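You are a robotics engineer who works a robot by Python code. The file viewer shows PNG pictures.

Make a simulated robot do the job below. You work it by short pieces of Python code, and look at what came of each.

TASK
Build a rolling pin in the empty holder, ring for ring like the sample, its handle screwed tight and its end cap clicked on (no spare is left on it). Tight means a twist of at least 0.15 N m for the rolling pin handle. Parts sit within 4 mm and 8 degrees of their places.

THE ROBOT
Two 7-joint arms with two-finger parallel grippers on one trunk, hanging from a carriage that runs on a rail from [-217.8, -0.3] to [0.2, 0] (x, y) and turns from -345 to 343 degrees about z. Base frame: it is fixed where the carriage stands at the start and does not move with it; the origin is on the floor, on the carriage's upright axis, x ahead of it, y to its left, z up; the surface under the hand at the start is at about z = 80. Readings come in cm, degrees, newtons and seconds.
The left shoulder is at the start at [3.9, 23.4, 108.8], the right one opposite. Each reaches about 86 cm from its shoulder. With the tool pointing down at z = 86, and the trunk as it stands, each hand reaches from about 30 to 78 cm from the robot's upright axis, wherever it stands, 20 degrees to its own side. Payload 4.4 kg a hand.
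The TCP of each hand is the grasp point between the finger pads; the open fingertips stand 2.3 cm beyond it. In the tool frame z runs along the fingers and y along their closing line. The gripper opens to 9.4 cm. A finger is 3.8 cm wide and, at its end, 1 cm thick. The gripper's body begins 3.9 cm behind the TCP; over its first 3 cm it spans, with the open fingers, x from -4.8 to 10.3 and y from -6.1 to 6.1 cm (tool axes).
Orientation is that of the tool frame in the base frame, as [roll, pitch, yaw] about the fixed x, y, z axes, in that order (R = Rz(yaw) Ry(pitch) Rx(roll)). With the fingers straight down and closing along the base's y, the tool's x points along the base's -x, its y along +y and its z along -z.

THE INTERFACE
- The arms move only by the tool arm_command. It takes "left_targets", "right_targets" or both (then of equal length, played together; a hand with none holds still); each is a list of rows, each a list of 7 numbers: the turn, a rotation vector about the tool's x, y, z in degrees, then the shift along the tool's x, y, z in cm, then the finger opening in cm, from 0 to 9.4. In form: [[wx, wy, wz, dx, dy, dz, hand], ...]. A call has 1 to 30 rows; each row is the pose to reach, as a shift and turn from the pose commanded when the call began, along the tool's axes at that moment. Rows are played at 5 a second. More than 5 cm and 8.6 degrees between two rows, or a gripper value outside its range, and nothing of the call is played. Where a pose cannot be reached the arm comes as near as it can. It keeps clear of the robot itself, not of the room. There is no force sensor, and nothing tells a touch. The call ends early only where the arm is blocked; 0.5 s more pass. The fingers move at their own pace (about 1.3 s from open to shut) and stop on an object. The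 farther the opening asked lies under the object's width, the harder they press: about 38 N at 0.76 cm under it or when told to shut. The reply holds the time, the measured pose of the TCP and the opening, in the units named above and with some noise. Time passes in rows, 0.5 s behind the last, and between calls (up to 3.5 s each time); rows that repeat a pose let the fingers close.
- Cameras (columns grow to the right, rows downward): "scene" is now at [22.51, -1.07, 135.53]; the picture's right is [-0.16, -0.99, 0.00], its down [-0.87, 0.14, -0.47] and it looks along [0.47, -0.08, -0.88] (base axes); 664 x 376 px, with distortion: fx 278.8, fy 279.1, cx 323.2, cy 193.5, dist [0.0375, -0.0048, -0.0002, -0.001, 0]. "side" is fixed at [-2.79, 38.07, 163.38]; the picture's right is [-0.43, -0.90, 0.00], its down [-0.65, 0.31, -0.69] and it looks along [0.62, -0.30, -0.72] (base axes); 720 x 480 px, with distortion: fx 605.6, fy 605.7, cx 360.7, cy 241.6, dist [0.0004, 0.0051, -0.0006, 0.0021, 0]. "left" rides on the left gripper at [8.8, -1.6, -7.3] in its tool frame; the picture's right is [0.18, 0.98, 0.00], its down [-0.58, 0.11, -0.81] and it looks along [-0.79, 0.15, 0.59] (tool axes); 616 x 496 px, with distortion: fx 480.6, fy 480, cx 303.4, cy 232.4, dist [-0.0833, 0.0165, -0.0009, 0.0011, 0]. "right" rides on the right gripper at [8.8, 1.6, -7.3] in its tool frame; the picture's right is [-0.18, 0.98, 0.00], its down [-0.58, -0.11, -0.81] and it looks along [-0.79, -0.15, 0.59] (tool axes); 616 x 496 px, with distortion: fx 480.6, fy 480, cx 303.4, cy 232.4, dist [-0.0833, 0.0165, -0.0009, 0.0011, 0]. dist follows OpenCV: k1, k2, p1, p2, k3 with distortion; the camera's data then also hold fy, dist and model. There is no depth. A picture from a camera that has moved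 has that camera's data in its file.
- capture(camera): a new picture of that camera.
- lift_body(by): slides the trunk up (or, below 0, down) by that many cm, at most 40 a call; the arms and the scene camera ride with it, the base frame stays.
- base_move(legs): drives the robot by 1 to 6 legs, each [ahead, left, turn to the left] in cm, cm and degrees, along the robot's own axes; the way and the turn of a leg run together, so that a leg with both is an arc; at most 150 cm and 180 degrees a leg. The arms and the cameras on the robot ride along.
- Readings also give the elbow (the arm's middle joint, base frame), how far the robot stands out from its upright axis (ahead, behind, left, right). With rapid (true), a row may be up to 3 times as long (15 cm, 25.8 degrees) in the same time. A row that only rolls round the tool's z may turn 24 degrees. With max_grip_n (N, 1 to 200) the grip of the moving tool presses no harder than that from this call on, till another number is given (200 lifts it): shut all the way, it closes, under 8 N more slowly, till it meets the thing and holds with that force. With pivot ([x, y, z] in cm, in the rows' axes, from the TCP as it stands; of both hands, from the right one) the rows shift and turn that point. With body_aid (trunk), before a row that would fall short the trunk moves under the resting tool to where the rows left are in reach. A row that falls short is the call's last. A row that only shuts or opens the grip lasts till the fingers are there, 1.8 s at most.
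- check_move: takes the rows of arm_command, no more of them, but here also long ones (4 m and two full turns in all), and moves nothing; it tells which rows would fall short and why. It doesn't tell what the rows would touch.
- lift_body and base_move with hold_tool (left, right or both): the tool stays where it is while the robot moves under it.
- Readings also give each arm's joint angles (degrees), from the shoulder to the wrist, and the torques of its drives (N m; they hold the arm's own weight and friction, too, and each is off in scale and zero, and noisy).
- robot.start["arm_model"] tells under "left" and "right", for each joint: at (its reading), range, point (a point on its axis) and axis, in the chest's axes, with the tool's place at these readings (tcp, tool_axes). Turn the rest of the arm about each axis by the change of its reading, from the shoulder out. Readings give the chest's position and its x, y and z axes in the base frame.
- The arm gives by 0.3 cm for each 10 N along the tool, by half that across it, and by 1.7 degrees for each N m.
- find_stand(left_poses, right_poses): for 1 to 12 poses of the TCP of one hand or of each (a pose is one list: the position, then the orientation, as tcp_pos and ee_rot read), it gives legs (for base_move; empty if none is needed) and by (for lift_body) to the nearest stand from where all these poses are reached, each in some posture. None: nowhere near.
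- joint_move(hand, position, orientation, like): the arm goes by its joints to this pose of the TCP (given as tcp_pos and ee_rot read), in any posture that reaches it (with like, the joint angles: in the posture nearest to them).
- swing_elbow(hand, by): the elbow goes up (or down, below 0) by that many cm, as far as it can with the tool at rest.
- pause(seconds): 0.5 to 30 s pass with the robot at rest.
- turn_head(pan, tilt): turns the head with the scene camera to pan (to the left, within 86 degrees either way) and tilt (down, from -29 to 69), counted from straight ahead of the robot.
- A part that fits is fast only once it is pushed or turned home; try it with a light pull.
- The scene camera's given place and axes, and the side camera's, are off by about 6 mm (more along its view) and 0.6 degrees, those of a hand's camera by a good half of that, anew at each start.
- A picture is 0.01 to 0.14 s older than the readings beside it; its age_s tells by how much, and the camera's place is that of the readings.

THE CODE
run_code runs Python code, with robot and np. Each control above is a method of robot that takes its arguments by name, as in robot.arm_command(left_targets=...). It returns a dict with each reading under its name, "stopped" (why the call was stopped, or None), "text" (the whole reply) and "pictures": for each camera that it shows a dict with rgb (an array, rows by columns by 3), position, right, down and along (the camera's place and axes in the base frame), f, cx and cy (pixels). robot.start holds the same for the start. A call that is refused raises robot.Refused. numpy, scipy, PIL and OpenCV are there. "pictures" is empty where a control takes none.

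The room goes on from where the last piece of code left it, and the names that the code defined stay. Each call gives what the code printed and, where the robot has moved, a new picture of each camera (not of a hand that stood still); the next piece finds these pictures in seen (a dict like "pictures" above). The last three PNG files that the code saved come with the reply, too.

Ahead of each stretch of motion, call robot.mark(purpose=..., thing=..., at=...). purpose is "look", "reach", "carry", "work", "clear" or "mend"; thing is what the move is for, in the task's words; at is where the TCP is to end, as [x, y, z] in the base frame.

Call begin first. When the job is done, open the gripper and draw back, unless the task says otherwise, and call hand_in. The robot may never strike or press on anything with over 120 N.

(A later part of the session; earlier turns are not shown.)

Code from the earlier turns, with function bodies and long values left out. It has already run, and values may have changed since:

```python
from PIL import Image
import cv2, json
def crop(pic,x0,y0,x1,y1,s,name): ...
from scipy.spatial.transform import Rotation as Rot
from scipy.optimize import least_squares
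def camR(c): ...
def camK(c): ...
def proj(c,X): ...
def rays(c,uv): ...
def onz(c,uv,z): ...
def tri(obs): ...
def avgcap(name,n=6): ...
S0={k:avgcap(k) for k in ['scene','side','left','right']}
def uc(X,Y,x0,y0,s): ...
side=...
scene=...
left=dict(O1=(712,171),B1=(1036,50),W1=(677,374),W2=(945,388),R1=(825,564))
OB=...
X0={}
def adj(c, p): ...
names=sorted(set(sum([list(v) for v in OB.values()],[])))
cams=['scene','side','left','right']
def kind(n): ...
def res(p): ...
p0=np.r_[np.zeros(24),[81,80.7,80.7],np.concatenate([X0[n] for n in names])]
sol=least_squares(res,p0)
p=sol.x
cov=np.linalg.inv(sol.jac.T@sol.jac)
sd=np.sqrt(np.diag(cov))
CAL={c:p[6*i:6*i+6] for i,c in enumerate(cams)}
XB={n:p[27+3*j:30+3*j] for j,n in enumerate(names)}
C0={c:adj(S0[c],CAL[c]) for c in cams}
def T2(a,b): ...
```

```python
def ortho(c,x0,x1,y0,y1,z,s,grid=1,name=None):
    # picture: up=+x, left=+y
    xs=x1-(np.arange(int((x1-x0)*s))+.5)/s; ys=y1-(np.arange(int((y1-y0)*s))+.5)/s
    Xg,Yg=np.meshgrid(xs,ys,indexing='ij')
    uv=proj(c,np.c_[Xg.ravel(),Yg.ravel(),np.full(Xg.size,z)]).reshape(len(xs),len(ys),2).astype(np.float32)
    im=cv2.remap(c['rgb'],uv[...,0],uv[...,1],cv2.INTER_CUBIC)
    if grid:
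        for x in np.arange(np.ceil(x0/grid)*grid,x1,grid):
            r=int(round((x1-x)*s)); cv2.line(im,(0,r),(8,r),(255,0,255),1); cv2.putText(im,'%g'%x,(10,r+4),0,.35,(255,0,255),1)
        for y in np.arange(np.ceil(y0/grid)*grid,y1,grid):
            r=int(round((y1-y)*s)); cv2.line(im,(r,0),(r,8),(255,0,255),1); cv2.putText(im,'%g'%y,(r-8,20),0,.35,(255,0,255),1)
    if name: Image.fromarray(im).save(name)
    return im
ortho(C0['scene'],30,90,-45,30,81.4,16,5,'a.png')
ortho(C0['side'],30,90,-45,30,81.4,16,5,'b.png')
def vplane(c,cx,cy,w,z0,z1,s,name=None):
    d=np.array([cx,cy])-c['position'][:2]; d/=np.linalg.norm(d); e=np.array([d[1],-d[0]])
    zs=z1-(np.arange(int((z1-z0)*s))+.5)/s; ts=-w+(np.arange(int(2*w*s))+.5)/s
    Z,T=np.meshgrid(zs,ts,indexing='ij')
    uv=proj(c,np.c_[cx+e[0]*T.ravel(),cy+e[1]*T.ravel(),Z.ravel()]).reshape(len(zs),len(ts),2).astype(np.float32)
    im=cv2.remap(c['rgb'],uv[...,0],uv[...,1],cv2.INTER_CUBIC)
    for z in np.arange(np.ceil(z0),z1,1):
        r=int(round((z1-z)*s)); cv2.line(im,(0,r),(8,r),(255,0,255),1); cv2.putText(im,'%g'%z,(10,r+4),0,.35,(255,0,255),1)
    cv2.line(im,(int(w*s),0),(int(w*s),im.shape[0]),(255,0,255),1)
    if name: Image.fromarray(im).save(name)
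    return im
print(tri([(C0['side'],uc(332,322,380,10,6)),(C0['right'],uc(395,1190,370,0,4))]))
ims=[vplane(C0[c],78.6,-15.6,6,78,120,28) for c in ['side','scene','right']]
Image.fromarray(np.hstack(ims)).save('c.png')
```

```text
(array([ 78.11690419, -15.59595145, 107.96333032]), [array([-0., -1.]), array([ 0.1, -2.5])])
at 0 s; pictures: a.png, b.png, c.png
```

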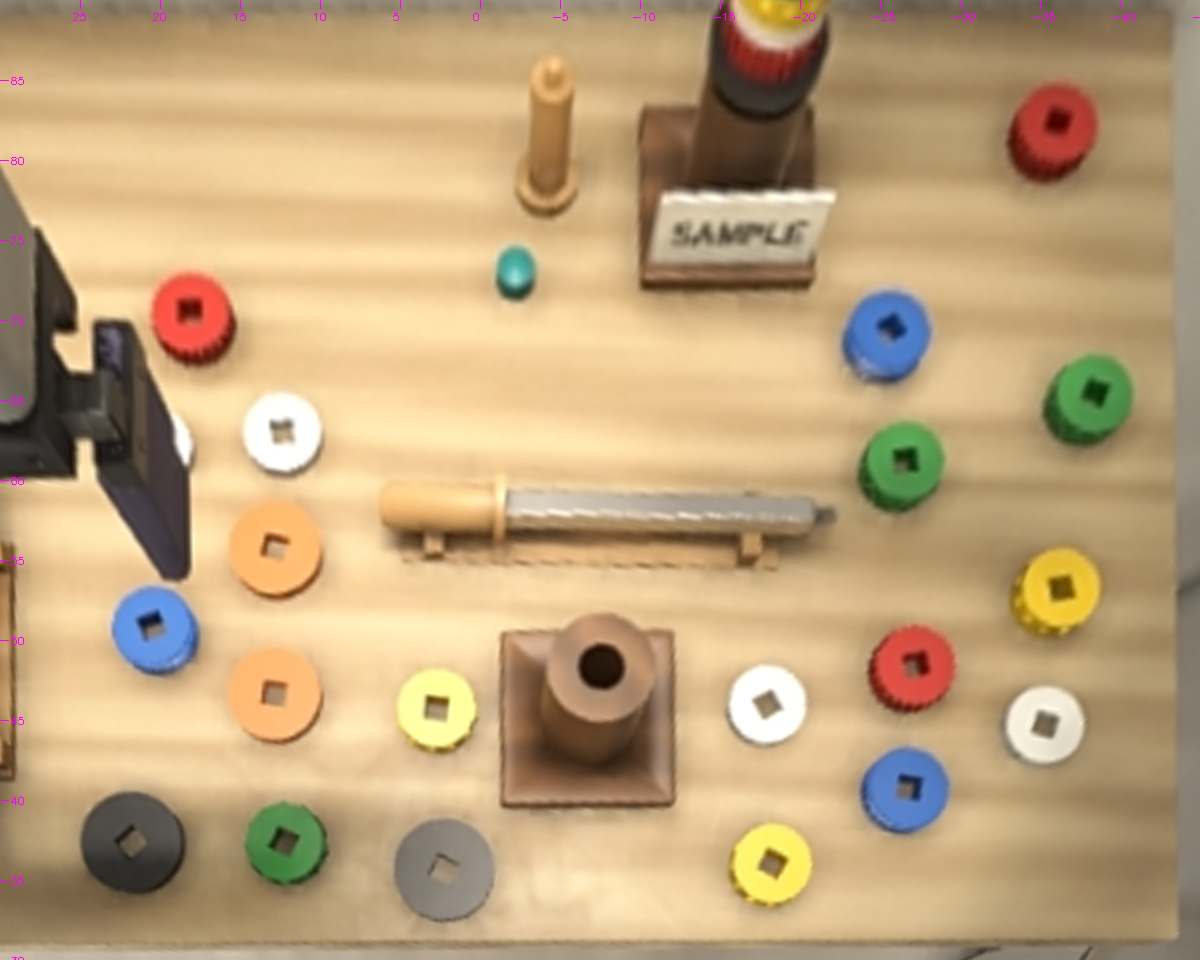

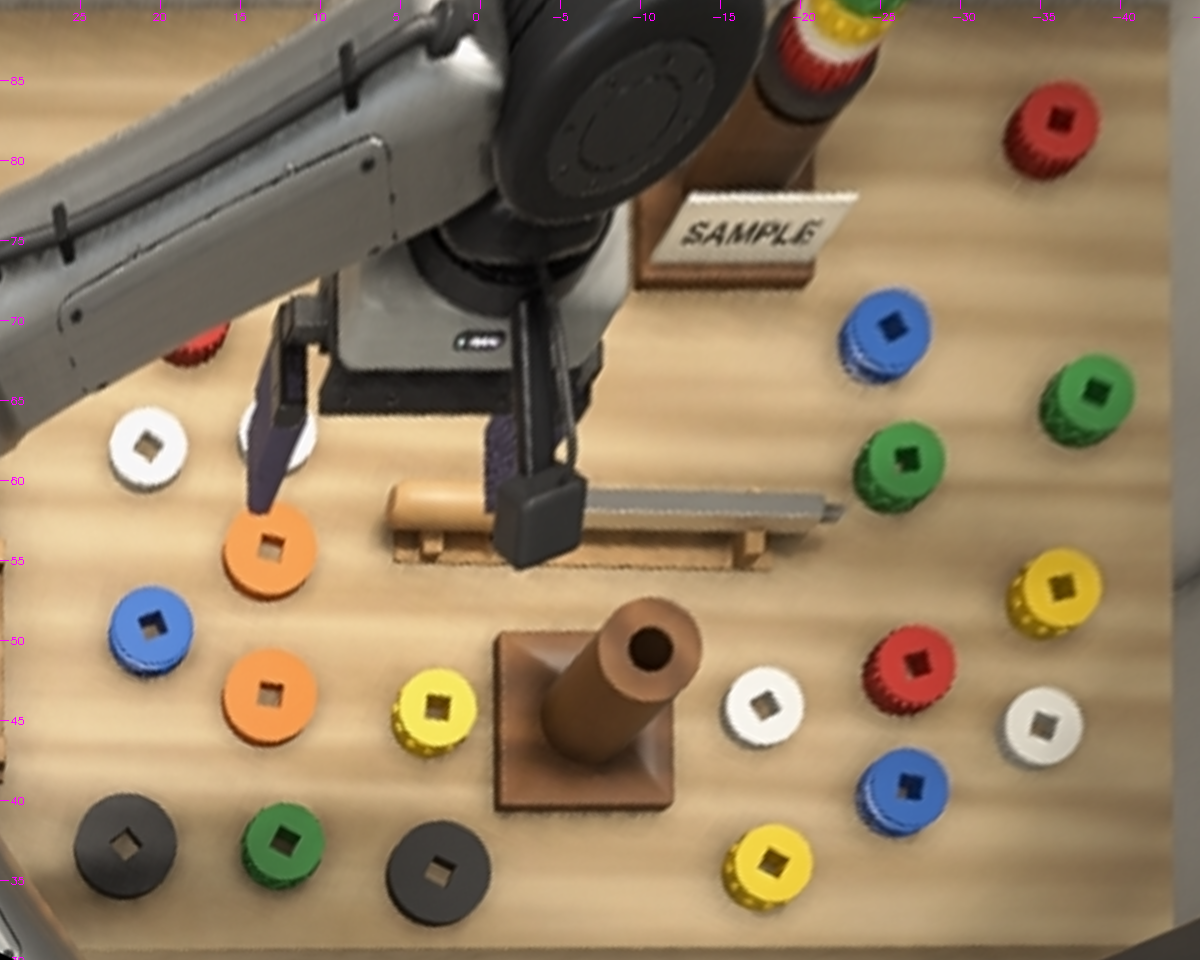

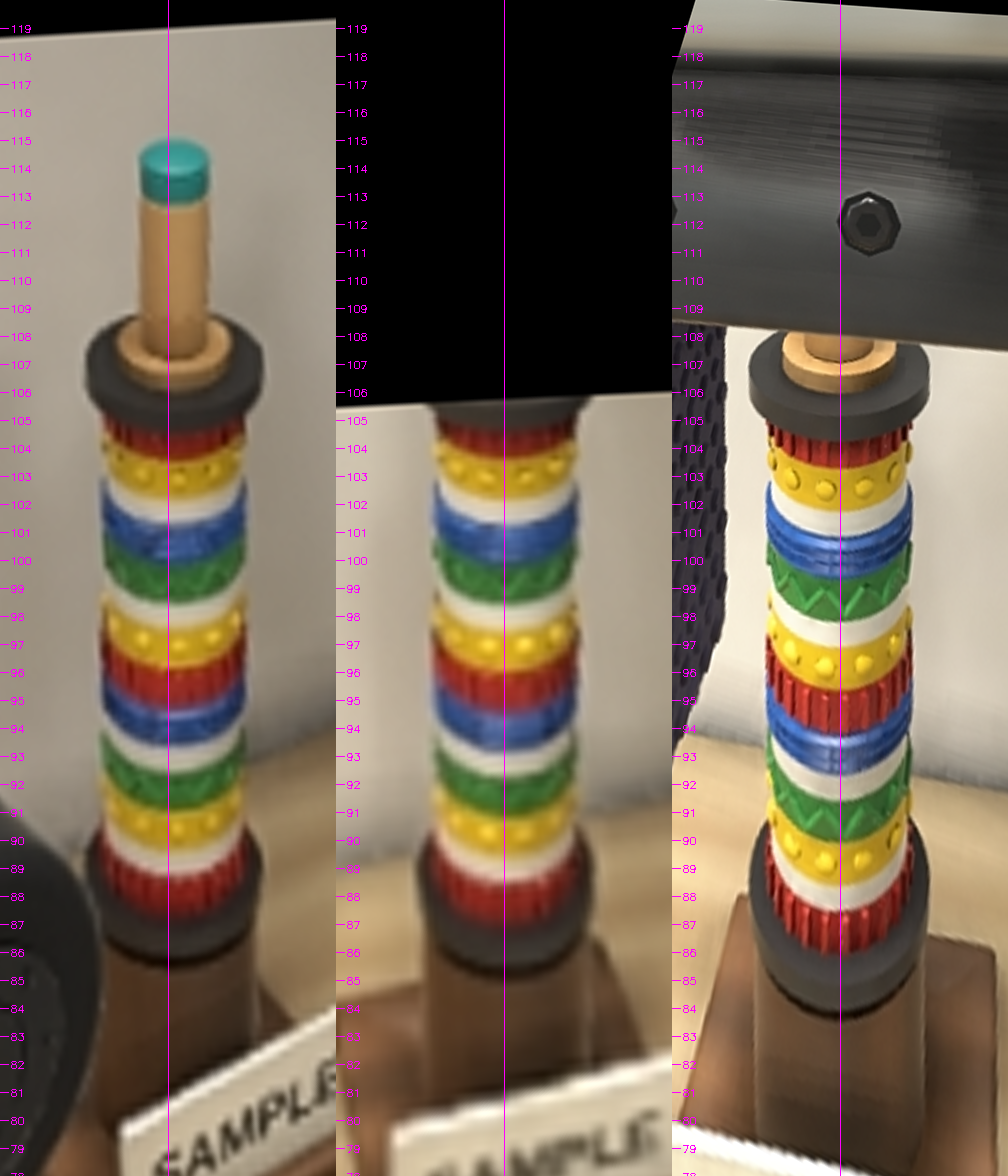

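```python
AM=robot.start['arm_model']
def fk(h,q,full=False):
    m=AM[h]; R=np.eye(3); t=np.zeros(3); pts=[];axs=[]
    for i in range(7):
        a=np.array(m['axis'][i]); a=a/np.linalg.norm(a); p=np.array(m['point'][i])
        pts.append(R@p+t); axs.append(R@a)
        Ri=Rot.from_rotvec(a*np.radians(q[i]-m['at'][i])).as_matrix()
        t=t+R@(p-Ri@p); R=R@Ri
    P=R@np.array(m['tcp'])+t; Rt=R@np.array(m['tool_axes']).T
    return (P,Rt,np.array(pts),np.array(axs)) if full else (P,Rt)
def Rrpy(e): return Rot.from_euler('xyz',e,degrees=True).as_matrix()
def rpy(R): return Rot.from_matrix(R).as_euler('xyz',degrees=True)
def Rz(a): return Rot.from_euler('z',a,degrees=True).as_matrix()
def Rx(a): return Rot.from_euler('x',a,degrees=True).as_matrix()
def Ry(a): return Rot.from_euler('y',a,degrees=True).as_matrix()
RD=np.diag([-1.,1,-1])
def down(psi): return Rz(psi)@RD   # psi=0: camera toward the robot (-x); psi=90: camera toward -y
def ik(h,P,R,chest,head=0,q0=None,it=150):
    Pc=Rz(-head)@(np.array(P)-chest); Rc=Rz(-head)@R
    rg=np.array(AM[h]['range']); q=np.array(AM[h]['at'] if q0 is None else q0,float)
    mid=rg.mean(1); hw=(rg[:,1]-rg[:,0])/2
    for k in range(it):
        p,r,pts,axs=fk(h,q,True)
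        e=np.r_[Pc-p,20*Rot.from_matrix(Rc@r.T).as_rotvec()]
        J=np.vstack([np.cross(axs,p-pts).T,20*axs.T])
        Ji=J.T@np.linalg.inv(J@J.T+1.0*np.eye(6))
        u=(q-mid)/hw; g=-0.15*u**7*(k<it-20)
        dq=Ji@e+(np.eye(7)-Ji@J)@g
        dq*=min(1,.2/max(1e-9,abs(dq).max()))
        q=np.clip(q+np.degrees(dq),rg[:,0],rg[:,1])
    return q,np.linalg.norm(e),(hw-abs(q-mid)).min(),Rz(head)@pts[3]+chest
np.set_printoptions(precision=2,suppress=True,linewidth=160)
for dz in [0,10,18,25]:
    ch=np.array([-.08,.05,108.78+dz]); print('dz',dz)
    for nm,h,P,R in [('top','left',[45.3,-6.8,113],down(0)),('top','right',[45.3,-6.8,113],down(0)),('cap','right',[45.3,-6.8,118],down(0)),('R1','left',[70.4,18,82.6],down(0)),('R3','right',[82.2,-36.1,82.6],down(0)),('hd','right',[78,-4,86],down(0)),('hd','left',[78,-4,86],down(0)),('D1','left',[35.8,2.3,82.6],down(0)),('shaft','left',[57,-7,83.5],down(90)),('ins','left',[45.3,-6.8,94],Rx(-90)@down(90)),('ins45','left',[45.3,-6.8,94],Rz(45)@Rx(-90)@down(90))]:
        q,e,m,el=ik(h,P,R,ch); print(' ',nm,h,np.round(q),round(e,2),round(m),np.round(el))
for nm,h,P in [('R3','right',[82.2,-36.1,82.6]),('R1','left',[70.4,18,82.6]),('hd','right',[78,-4,86]),('hd','left',[78,-4,86])]:
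    print(nm,h,robot.find_stand(**{h+'_poses':[P+[180,0,180]]})['text'])
```

```text
dz 0
  top left [120.   7. -94.  87. 119. -91.  80.] 0.0 24 [ 37.  25. 127.]
  top right [122.  26. -98. 102. 119. -91.  74.] 0.0 24 [ 34. -37. 127.]
  cap right [127.  25. -97.  97. 124. -95.  71.] 0.0 20 [ 32. -36. 130.]
  R1 left [ 80.  15. -87.  43.  83. -84.  28.] 0.0 31 [ 40.  30. 103.]
  R3 right [ 81.  15. -82.  13.  81. -77.  -2.] 8.51 11 [ 41. -27. 104.]
  hd right [ 84.  -8. -84.  13.  80. -82.  22.] 5.77 11 [ 39. -11. 106.]
  hd left [ 84. -19. -77.   4.  73. -80.  22.] 7.95 2 [ 39.  12. 105.]
  D1 left [  84.   21. -102.  122.   78.  -81.  102.] 0.0 22 [ 40.  34. 104.]
  shaft left [ 79.   1. -87.  67.  78. -88. 155.] 0.0 17 [ 41.  21. 101.]
  ins left [ 47.  26. -60. 108. 111. -28. 128.] 0.0 36 [30. 37. 86.]
  ins45 left [  4. -17. -25. 125.  23. -52. 151.] 0.0 6 [ 9. 11. 74.]
dz 10
  top left [110.   8. -97.  94. 109. -85.  85.] 0.0 30 [ 39.  25. 131.]
  top right [111.  28. -99. 109. 108. -85.  79.] 0.0 30 [ 36. -38. 131.]
  cap right [117.  27. -98. 106. 114. -88.  77.] 0.0 27 [ 35. -38. 134.]
  R1 left [ 71.   7. -77.  26.  73. -77.  18.] 0.0 24 [ 40.  25. 107.]
  R3 right [ 73.  16. -84.  15.  83. -69.  -0.] 10.61 13 [ 40. -27. 108.]
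  hd right [ 76.  -6. -87.  17.  80. -74.  24.] 7.27 15 [ 39. -13. 110.]
  hd left [ 75. -17. -80.   6.  72. -72.  24.] 9.45 4 [ 39.  13. 109.]
  D1 left [  68.   22. -101.  115.   63.  -82.   97.] 0.0 29 [ 37.  34. 105.]
  shaft left [ 61.  -3. -73.  59.  56. -90. 147.] 0.0 20 [ 37.  19. 102.]
  ins left [ 28.  17. -45.  99. 105. -44. 114.] 0.0 40 [23. 32. 87.]
  ins45 left [ -3. -11. -24. 115.  36. -37. 138.] 0.0 12 [ 5. 15. 82.]
dz 18
  top left [101.   8. -98.  97. 100. -82.  88.] 0.0 31 [ 41.  25. 133.]
  top right [ 101.   28. -100.  112.   98.  -82.   82.] 0.0 32 [ 38. -38. 133.]
  cap right [108.  28. -99. 111. 104. -84.  80.] 0.0 31 [ 37. -38. 137.]
  R1 left [ 65.   2. -77.  15.  71. -68.  13.] 2.01 13 [ 38.  19. 112.]
  R3 right [ 67.  17. -86.  18.  85. -62.   2.] 13.01 16 [ 38. -28. 112.]
  hd right [ 70.  -4. -90.  21.  80. -63.  27.] 8.67 19 [ 38. -14. 114.]
  hd left [ 69. -16. -83.   8.  72. -64.  25.] 11.25 6 [ 38.  14. 113.]
  D1 left [ 55.  21. -97. 106.  52. -81.  89.] 0.0 34 [ 33.  34. 106.]
  shaft left [ 55.  -7. -69.  46.  48. -82. 140.] 0.0 16 [ 35.  16. 106.]
  ins left [ 20.  11. -38.  88. 105. -53.  99.] 0.0 34 [19. 28. 93.]
  ins45 left [ -3.  -5. -26. 104.  52. -24. 124.] 0.0 18 [ 5. 19. 90.]
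dz 25
  top left [ 92.   7. -99.  96.  91. -81.  89.] 0.0 30 [ 41.  25. 134.]
  top right [  92.   28. -100.  111.   88.  -81.   83.] 0.0 33 [ 38. -38. 134.]
  cap right [  99.   28. -100.  112.   95.  -82.   83.] 0.0 32 [ 38. -38. 138.]
  R1 left [ 60.   4. -81.  17.  73. -61.  15.] 4.91 15 [ 37.  19. 116.]
  R3 right [ 61.  17. -89.  19.  87. -54.   3.] 15.77 17 [ 37. -28. 116.]
  hd right [ 64. -13. -88.   2.  79. -59.  17.] 11.91 0 [ 37. -16. 117.]
  hd left [ 62. -13. -84.  13.  68. -60.  30.] 14.08 10 [ 35.   9. 118.]
  D1 left [ 44.  20. -92.  95.  44. -78.  82.] 0.0 37 [ 29.  33. 108.]
  shaft left [ 55. -17. -77.  19.  56. -66. 130.] 0.0 6 [ 33.  10. 114.]
  ins left [ 17.   6. -35.  76. 106. -59.  86.] 0.0 29 [17. 26. 99.]
  ins45 left [  5.   8. -43.  92.  84.  -2. 105.] 0.0 31 [10. 26. 97.]
R3 right legs: [[0.0, 0.0, 60.0]]
by: -10.0
R1 left legs: [[0.0, 0.0, -30.0]]
by: 0.0
hd right legs: [[0.0, 0.0, 60.0]]
by: 0.0
hd left legs: [[0.0, 0.0, -60.0]]
by: 0.0
at 0 s; pictures: scene, side
```

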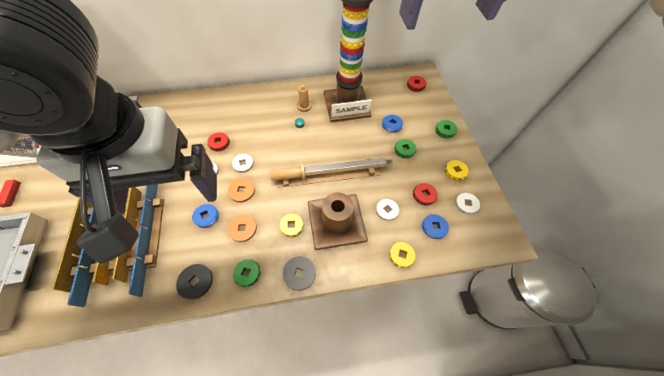

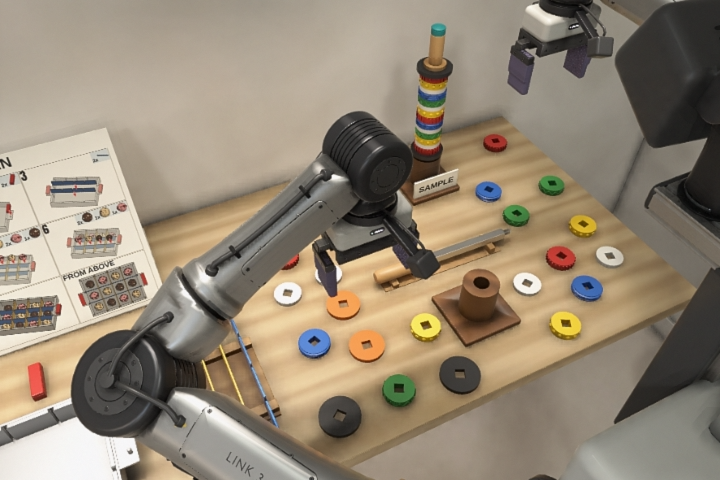

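```python
from scipy.spatial.transform import Slerp
ST=dict(robot.start)
LOG=[]
def pose(h): return np.array(ST[h+'_tcp_pos'],float),Rrpy(ST[h+'_ee_rot'])
def rv(R): return np.degrees(Rot.from_matrix(R).as_rotvec())
def dense(wp,blend=4.):
    # wp: list of (P,R,w); rounded corners; returns P, rotvec(rel. to first, unwrapped by chain), w
    n=len(wp); segs=[]
    L=[max(np.linalg.norm(np.array(wp[i+1][0])-wp[i][0]),np.linalg.norm(rv(wp[i][1].T@wp[i+1][1]))*.55,1e-6) for i in range(n-1)]
    def lerp(a,b,t): return (np.array(a[0])*(1-t)+np.array(b[0])*t, a[1]@Rot.from_rotvec(np.radians(rv(a[1].T@b[1]))*t).as_matrix(), a[2]*(1-t)+b[2]*t)
    bl=[0]+[min(blend if np.isscalar(blend) else blend[i-1],L[i-1]*(.5 if i>1 else .95),L[i]*(.5 if i<n-2 else .95)) for i in range(1,n-1)]+[0]
    out=[]
    for i in range(n-1):
        t0=bl[i]/L[i]; t1=1-bl[i+1]/L[i]
        for t in np.linspace(t0,t1,max(2,int(L[i]*(t1-t0)*4))): out.append(lerp(wp[i],wp[i+1],t))
        if i<n-2 and bl[i+1]>0:
            a=lerp(wp[i],wp[i+1],t1); c=lerp(wp[i+1],wp[i+2],bl[i+1]/L[i+1]); b=wp[i+1]
            for t in np.linspace(0,1,24)[1:-1]: out.append(lerp(lerp(a,b,t),lerp(b,c,t),t))
    s=[0]
    for a,b in zip(out[:-1],out[1:]): s.append(s[-1]+max(np.linalg.norm(b[0]-a[0]),np.linalg.norm(rv(a[1].T@b[1]))*.55,1e-7))
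    return out,np.array(s),lerp
def timed(wp,v=4.2,acc=1.3,blend=4.,n=None,vend=None):
    out,s,lerp=dense(wp,blend); S=s[-1]
    ss=np.linspace(0,S,600); ae=acc if vend is None else vend
    vv=np.minimum(v,np.minimum(np.sqrt(2*acc*(ss+S/1200)),np.sqrt(2*ae*(S-ss+S/1200))))
    tt=np.r_[0,np.cumsum(np.diff(ss)/((vv[1:]+vv[:-1])/2))]
    N=max(1,int(np.ceil(tt[-1]))); N=N if n is None else max(N,n)
    res=[]
    for si in np.interp(np.arange(1,N+1)/N*tt[-1],tt,ss):
        j=min(len(s)-2,np.searchsorted(s,si,side='right')-1); res.append(lerp(out[j],out[j+1],np.clip((si-s[j])/(s[j+1]-s[j]),0,1)))
    res[-1]=(np.array(wp[-1][0],float),wp[-1][1],wp[-1][2])
    return res
GW={'left':9.4,'right':9.4}
def torows(p0,traj):
    return [[float(x) for x in np.r_[rv(p0[1].T@R),p0[1].T@(P-p0[0]),np.clip(w,0,9.4)]] for P,R,w in traj]
def plan(h,wp,**k):
    P,R=pose(h); return timed([(P,R,GW[h])]+[(np.array(a,float),b,c) for a,b,c in wp],**k)
def took(r,show=True):
    ST.update({k:v for k,v in r.items() if k!='pictures'}); LOG.append(r)
    if show:
        print('t',r['time'],'stopped',r['stopped'])
        for h in ['left','right']:
            print(h,r[h+'_tcp_pos'],r[h+'_ee_rot'],'w',r[h+'_width'],'q',r[h+'_joint angles'],'el',r[h+'_elbow'],'tq',r[h+'_joint torques'])
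        if r['stopped']: print(r['text'])
    return r
def play(show=True,kw={},**tr):
    N=max(len(t) for t in tr.values()); assert N<=30,N
    a={}
    for h,t in tr.items():
        t=t+[t[-1]]*(N-len(t)); a[h+'_targets']=torows(pose(h),t)
    r=robot.arm_command(**a,**kw)
    for h,t in tr.items(): GW[h]=float(t[-1][2])
    return took(r,show)
def chk(**tr):
    N=max(len(t) for t in tr.values())
    r=robot.check_move(**{h+'_targets':torows(pose(h),t+[t[-1]]*(N-len(t))) for h,t in tr.items()}); print(r['text']); return r
al=12
Rp=Rx(al)@down(90); print(Rp[:,2],Rp[:,0])
Ri=Rx(-90)@Rp; print(Ri[:,2],Ri[:,0])
Pp=np.array([57.1,-8,82.5])-1.2*Rp[:,2]
r=chk(left=[(Pp+[0,0,8],Rp,5),(Pp,Rp,5),(Pp+[0,0,10],Rp,5),(np.array([45.3,-5.6,104]),Ri,5),(np.array([45.3,-5.6,95]),Ri,5)])
print(r.keys())
for h in ['left','right']:
    P,R=pose(h); c=robot.start['pictures'][h]; print(R.T@(c['position']-P), camR(c)@R)
ortho(C0['scene'],53,61,-24,8,82.5,40,1,'a.png');ortho(C0['side'],53,61,-24,8,82.5,40,1,'b.png');ortho(C0['left'],53,61,-24,8,82.5,40,1,'c.png')
```

```text
[ 0.    0.21 -0.98] [-0.   -0.98 -0.21]
[ 0.   -0.98 -0.21] [-0.   -0.21  0.98]
every row is in reach
dict_keys(['stopped', 'text', 'every row is in reach', 'pictures'])
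[ 8.69 -1.67 -7.2 ] [[ 0.19  0.98 -0.  ]
 [-0.58  0.11 -0.81]
 [-0.79  0.15  0.59]]
[ 8.69  1.58 -7.24] [[-0.18  0.98  0.  ]
 [-0.58 -0.11 -0.81]
 [-0.79 -0.15  0.59]]
at 0 s; pictures: scene, side, a.png, b.png, c.png
```

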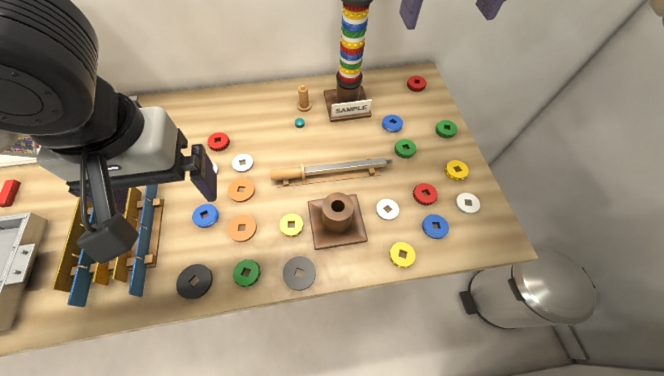

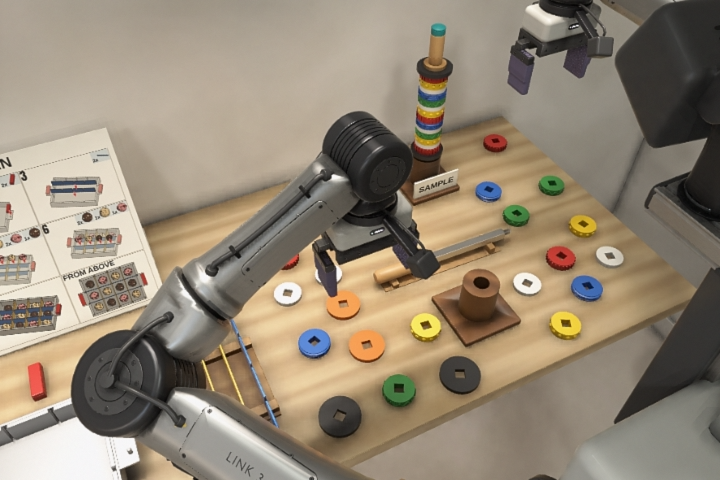

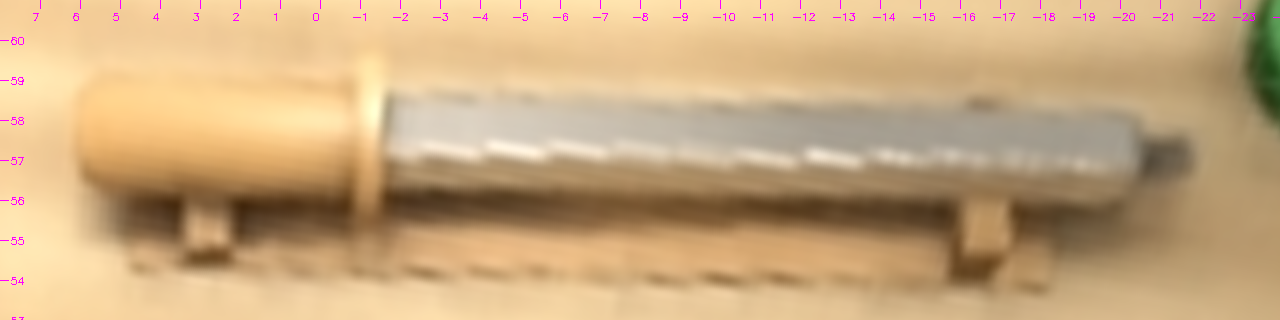

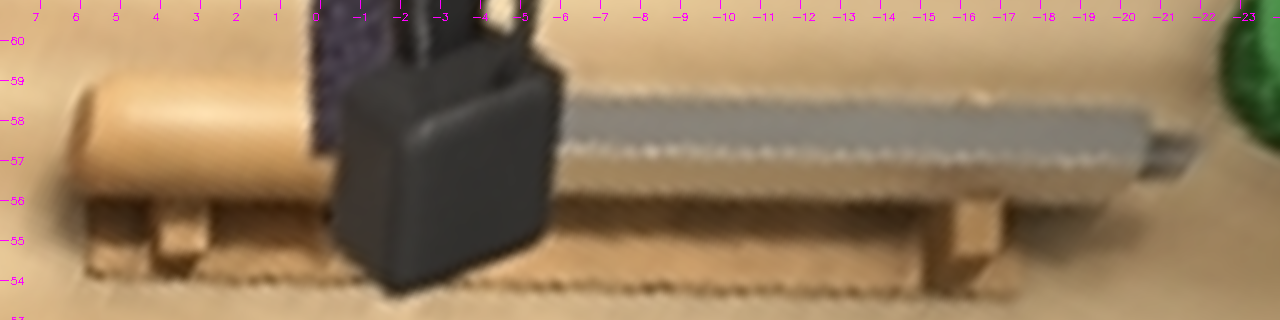

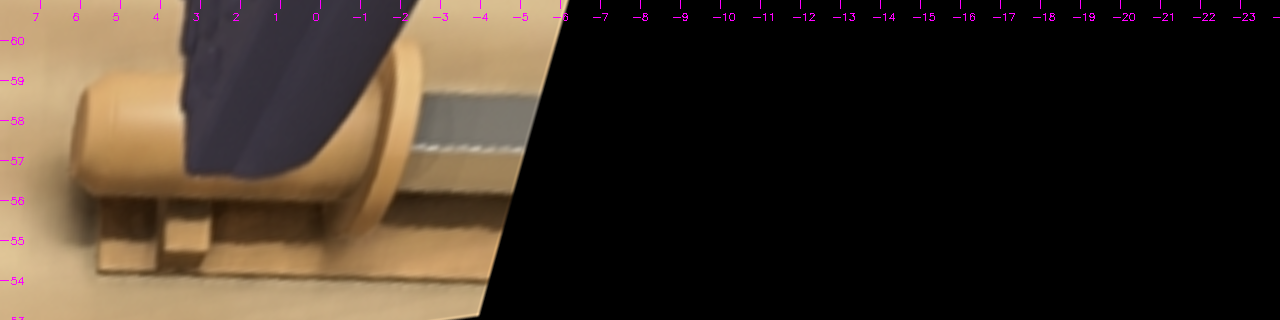

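```python
from scipy.ndimage import map_coordinates, gaussian_filter
def samp(c,X,img=None):
    uv=proj(c,X.reshape(-1,3)); im=c['rgb'].astype(float) if img is None else img
    return np.stack([map_coordinates(im[...,k],[uv[:,1],uv[:,0]],order=1,mode='nearest') for k in range(3)],-1).reshape(X.shape[:-1]+(3,))
def holeyaw(c,X):
    g=np.linspace(-1.4,1.4,71); A,B=np.meshgrid(g,g,indexing='ij'); r=np.hypot(A,B)
    I=samp(c,np.stack([X[0]+A,X[1]+B,X[2]+0*A],-1))
    ref=np.median(I[(r>1.25)&(r<1.4)],0); d=np.linalg.norm(I-ref,axis=-1)
    m=np.clip(d/np.percentile(d[r<.55],25),0,1)*(r<1.3); m=np.clip((m-.25)/.6,0,1)
    a0=(m*A).sum()/m.sum(); b0=(m*B).sum()/m.sum(); z=(A-a0)+1j*(B-b0)
    return np.degrees(np.angle(-(m*z**4).sum()))/4, np.sqrt(m.sum())*.04,a0,b0
YAW={}
for n in names:
    if kind(n) is None: continue
    v=[holeyaw(C0[c],XB[n]) for c in cams if n in OB[c]]
    YAW[n]=np.degrees(np.angle(np.sum([np.exp(4j*np.radians(x[0])) for x in v])))/4
    print(n,XB[n],round(YAW[n],1),[np.round(x,2) for x in v])
```

```text
B1 [50.82 20.43 81.58] 20.9 [array([20.66,  1.5 ,  0.04,  0.06]), array([21.24,  1.49,  0.03,  0.03]), array([20.9 ,  1.52,  0.05,  0.02])]
B2 [ 69.28 -25.66  81.58] 30.7 [array([31.81,  1.38,  0.11, -0.  ]), array([29.5 ,  1.43,  0.11, -0.01])]
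B3 [ 40.68 -26.69  81.58] -9.0 [array([-8.92,  1.5 ,  0.08, -0.1 ]), array([-9.01,  1.42,  0.05, -0.12])]
D1 [35.77  2.28 80.91] -15.8 [array([-3.29,  2.  ,  0.05,  0.08]), array([-28.38,   1.5 ,   0.04,   0.01])]
D2 [37.46 22.01 80.91] 12.5 [array([ 4.43,  1.99, -0.13, -0.  ]), array([20.59,  1.87, -0.18, -0.03])]
G1 [37.31 12.19 81.58] -27.8 [array([-26.85,   1.55,   0.04,   0.05]), array([-28.67,   1.48,   0.05,   0.04])]
G2 [ 61.09 -26.52  81.58] 8.6 [array([ 6.55,  1.45,  0.04, -0.07]), array([10.6 ,  1.39,  0.06, -0.1 ])]
G3 [ 65.3  -38.34  81.58] -21.3 [array([-22.05,   1.37,   0.02,  -0.04]), array([-20.62,   1.42,   0.02,  -0.05])]
O1 [56.11 12.95 80.91] -15.0 [array([-17.14,   1.65,   0.09,   0.04]), array([-12.6 ,   1.58,   0.05,  -0.06]), array([-15.23,   1.57,   0.04,  -0.01])]
O2 [46.85 12.93 80.92] -8.0 [array([-7.86,  1.54,  0.07,  0.09]), array([-8.09,  1.54,  0.07, -0.01])]
R1 [70.44 18.04 81.58] 1.7 [array([3.1 , 1.38, 0.05, 0.04]), array([0.21, 1.45, 0.01, 0.  ])]
R2 [ 48.41 -27.2   81.58] 13.4 [array([11.9 ,  1.5 ,  0.04, -0.03]), array([14.97,  1.39, -0.01, -0.04])]
R3 [ 82.19 -36.12  81.58] -14.8 [array([-17.19,   1.41,   0.04,   0.1 ]), array([-13.38,   1.43,   0.11,  -0.03]), array([-13.78,   1.42,   0.03,  -0.02])]
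W1 [63.4  12.47 80.89] 6.8 [array([6.89, 1.43, 0.05, 0.02]), array([ 6.69,  1.5 ,  0.02, -0.01])]
W2 [62.46 20.61 80.89] -36.8 [array([-36.28,   1.47,   0.08,   0.  ]), array([-37.24,   1.49,   0.07,   0.  ])]
W3 [ 46.18 -18.18  80.89] 29.9 [array([29.26,  1.4 ,  0.02,  0.05]), array([30.61,  1.48,  0.03, -0.  ])]
W4 [ 44.91 -35.72  80.89] -17.9 [array([-17.88,   1.43,  -0.02,   0.04]), array([-17.92,   1.45,  -0.01,   0.01])]
Y1 [45.64  2.69 81.58] -6.8 [array([-6.87,  1.5 ,  0.07,  0.03]), array([-6.78,  1.48,  0.05,  0.02])]
Y2 [ 35.91 -18.21  81.58] -28.5 [array([-28.34,   1.49,   0.1 ,  -0.05]), array([-28.74,   1.43,   0.06,  -0.02])]
Y3 [ 53.14 -36.19  81.58] 11.8 [array([10.66,  1.41, -0.  , -0.04]), array([12.84,  1.41,  0.03, -0.05])]
at 0 s; pictures: none, as the robot has not moved
```

```python
Rp=Rz(-1.2)@Rx(al)@down(90)
GS=np.array([57.36,-8,82.5]); Pp=GS-1.2*Rp[:,2]
pre=Pp+np.array([0,-1.0,5.5])
tl=plan('left',[(pre+[-1,3,7],Rz(-10)@Rp,5.5),(pre,Rp,5)],blend=6)
Rr=down(90+13.4); Pr=np.array([48.41,-27.2,103])+4*Rr[:,0]
tr=plan('right',[(Pr,Rr,6.6)],n=len(tl))
print(len(tl),len(tr)); r=chk(left=tl,right=tr)
if 'every row is in reach' in r['text']:
    robot.mark(purpose='reach',thing='rolling pin shaft (left hand); first red ring (right hand)',at=pre.tolist())
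    r=play(left=tl,right=tr)
    print(r['text']); print(pre,rpy(Rp),Pr,rpy(Rr)); print(r['pictures'].keys())
```

```text
15 17
every row is in reach
t 4.0 stopped None
left [57.59, -9.47, 89.39] [179.8, 12.2, -91.2] w 5.0 q [88.6, -8.2, -94.9, 55.9, 86.1, -96.1, 152.8] el [40.25, 14.99, 107.44] tq [25.4, 0.76, 5.31, -1.23, 0.01, -0.21, 0.15]
right [49.6, -31.09, 103.05] [-179.8, -0.1, -76.9] w 6.59 q [101.2, 57.6, -87.7, 106.1, 98.9, -99.5, -53.9] el [26.22, -53.39, 113.43] tq [14.88, -2.55, 9.1, -1.65, 0.25, -0.04, 0.19]
time: 4.0
left_tcp_pos: [57.59, -9.47, 89.39]
left_ee_rot: [179.8, 12.2, -91.2]
left_width: 5.0
left_joint angles: [88.6, -8.2, -94.9, 55.9, 86.1, -96.1, 152.8]
left_joint torques: [25.4, 0.76, 5.31, -1.23, 0.01, -0.21, 0.15]
left_elbow: [40.25, 14.99, 107.44]
right_tcp_pos: [49.6, -31.09, 103.05]
right_ee_rot: [-179.8, -0.1, -76.9]
right_width: 6.59
right_joint angles: [101.2, 57.6, -87.7, 106.1, 98.9, -99.5, -53.9]
right_joint torques: [14.88, -2.55, 9.1, -1.65, 0.25, -0.04, 0.19]
right_elbow: [26.22, -53.39, 113.43]
left joints allow a turn about the tool's z of: [320.0, -20.0]
right joints allow a turn about the tool's z of: [230.0, -110.0]
trunk travel left (down, up): [-22.5, 54.5]
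robot x, y, heading: [-0.15, 0.13, 0.0]
stands out: [62.8, 9.4, 29.9, 60.5]
chest position: [-0.19, 0.01, 108.86]
chest axes: [[1.0, 0.0, 0.0], [0.0, 1.0, 0.0], [0.0, 0.0, 1.0]]
head pan, tilt: [-9.2, 61.8]
[57.35 -9.25 89.17] [-180.    12.   -91.2] [ 49.34 -31.09 103.  ] [180.    0.  -76.6]
dict_keys([])
at 4 s; pictures: scene, right, left, side
```

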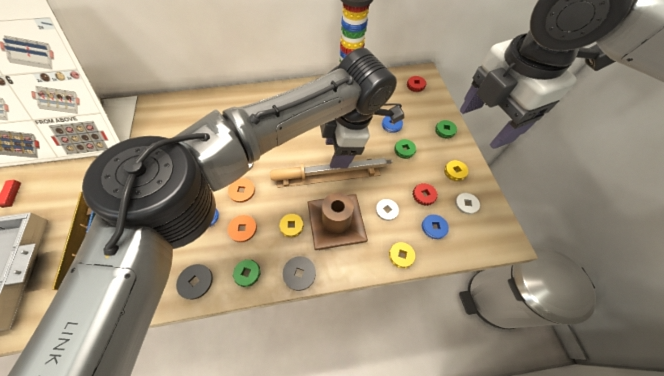

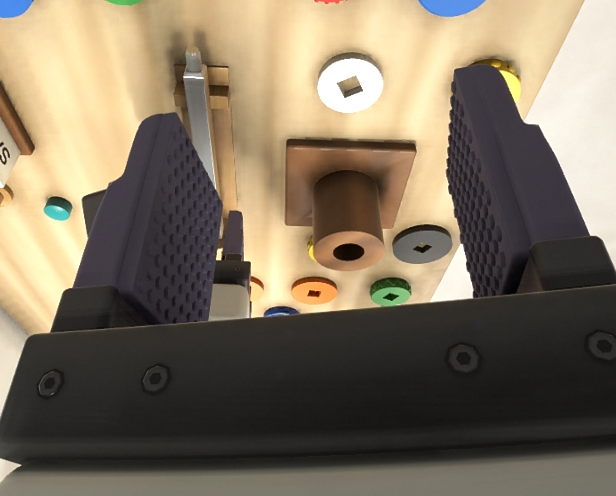

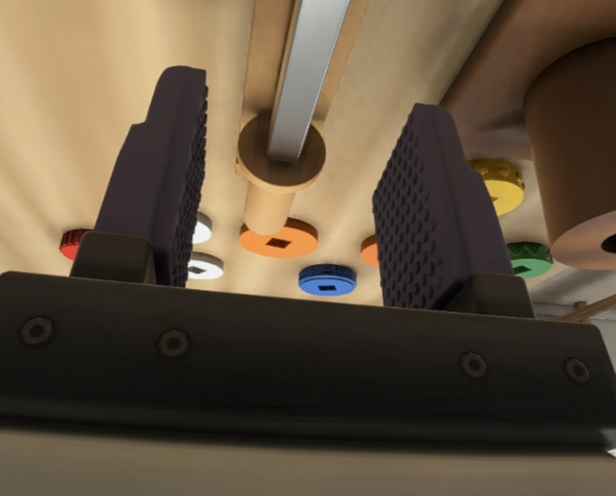

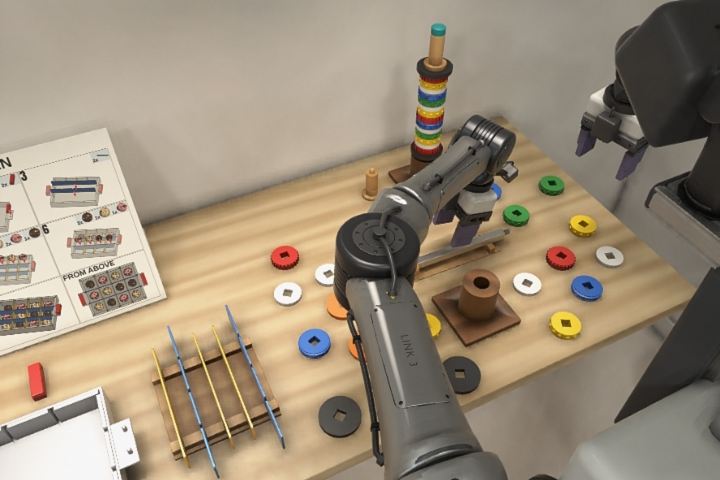

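```python
VIEWS=[(c,S0[c]) for c in cams]
def cal(name,pic): return adj(pic,CAL[name])
def circ(C,r,n=72,R=np.eye(3)):
    t=np.linspace(0,2*np.pi,n+1); return np.array(C)+(np.c_[np.cos(t),np.sin(t),0*t]*r)@R.T
def sq(C,a,yaw,R=np.eye(3)):
    return np.array(C)+(np.array([[1,1,0],[-1,1,0],[-1,-1,0],[1,-1,0],[1,1,0]])*a/2)@(R@Rz(yaw)).T
def over(c,polys,box,s,name=None,col=(255,0,255),gam=1):
    x0,y0,x1,y1=[int(v) for v in box]; x0=max(x0,0);y0=max(y0,0)
    im=c['rgb'][y0:y1,x0:x1]
    if gam!=1: im=(255*(im/255.)**gam).astype(np.uint8)
    im=np.ascontiguousarray(cv2.resize(im,None,fx=s,fy=s,interpolation=cv2.INTER_CUBIC))
    for p in polys:
        p=np.atleast_2d(p)
        if ((p-c['position'])@c['along']).min()<2: continue
        q=(proj(c,p)-[x0,y0]+.5)*s-.5
        if abs(q).max()>1e4: continue
        if len(q)==1: cv2.drawMarker(im,tuple(int(round(v)) for v in q[0]),col,cv2.MARKER_CROSS,9,1)
        else: cv2.polylines(im,[np.round(q*16).astype(np.int32)],False,col,1,cv2.LINE_AA,4)
    if name: Image.fromarray(im).save(name)
    return im
def ringpolys():
    L=[]
    for n in YAW: L+=[circ(XB[n],{'D':3.15,'O':2.9}.get(n[0],2.4)),sq(XB[n],1.5,YAW[n])]
    return L+[circ(XB['H'],3.0),circ(XB['H'],1.3)]
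ax=np.array([np.sin(np.radians(-1.2)),-np.cos(np.radians(1.2)),0]); Rs=np.c_[np.cross([0,0,1],ax),[0,0,1],ax]
def shaftpolys(Cc,Rs):
    # Cc: top of the collar; Rs z along the shaft
    z=Rs[:,2]; a=sq(Cc,1.4,0,Rs); b=sq(Cc+18.8*z,1.4,0,Rs)
    return [a,b]+[np.linspace(a[i],b[i],10) for i in range(4)]+[circ(Cc,2.0,R=Rs),circ(Cc-.6*z,2.0,R=Rs),circ(Cc-7.2*z,1.2,R=Rs),circ(Cc+20.2*z,.45,R=Rs)]
S1={k:avgcap(k,3) for k in cams}
for h in ['left','right']:
    print(h,S1[h]['position'],seen[h]['position']); P,R=pose(h); print(R.T@(S1[h]['position']-P))
pol=ringpolys()+shaftpolys(GS-6.4*ax,Rs)
over(cal('right',S1['right']),pol,(150,30,480,330),4,'a.png')
over(cal('left',S1['left']),pol,(170,0,616,310),3,'b.png')
crop(S1['side'],340,140,420,220,8,'c.png')
```

```text
left [ 59.06 -19.4   94.53] [ 59.06 -19.4   94.53]
[ 8.59 -1.65 -7.12]
right [ 49.72 -39.9  110.31] [ 49.72 -39.9  110.31]
[ 8.62  1.85 -7.25]
at 4 s; pictures: a.png, b.png, c.png
```

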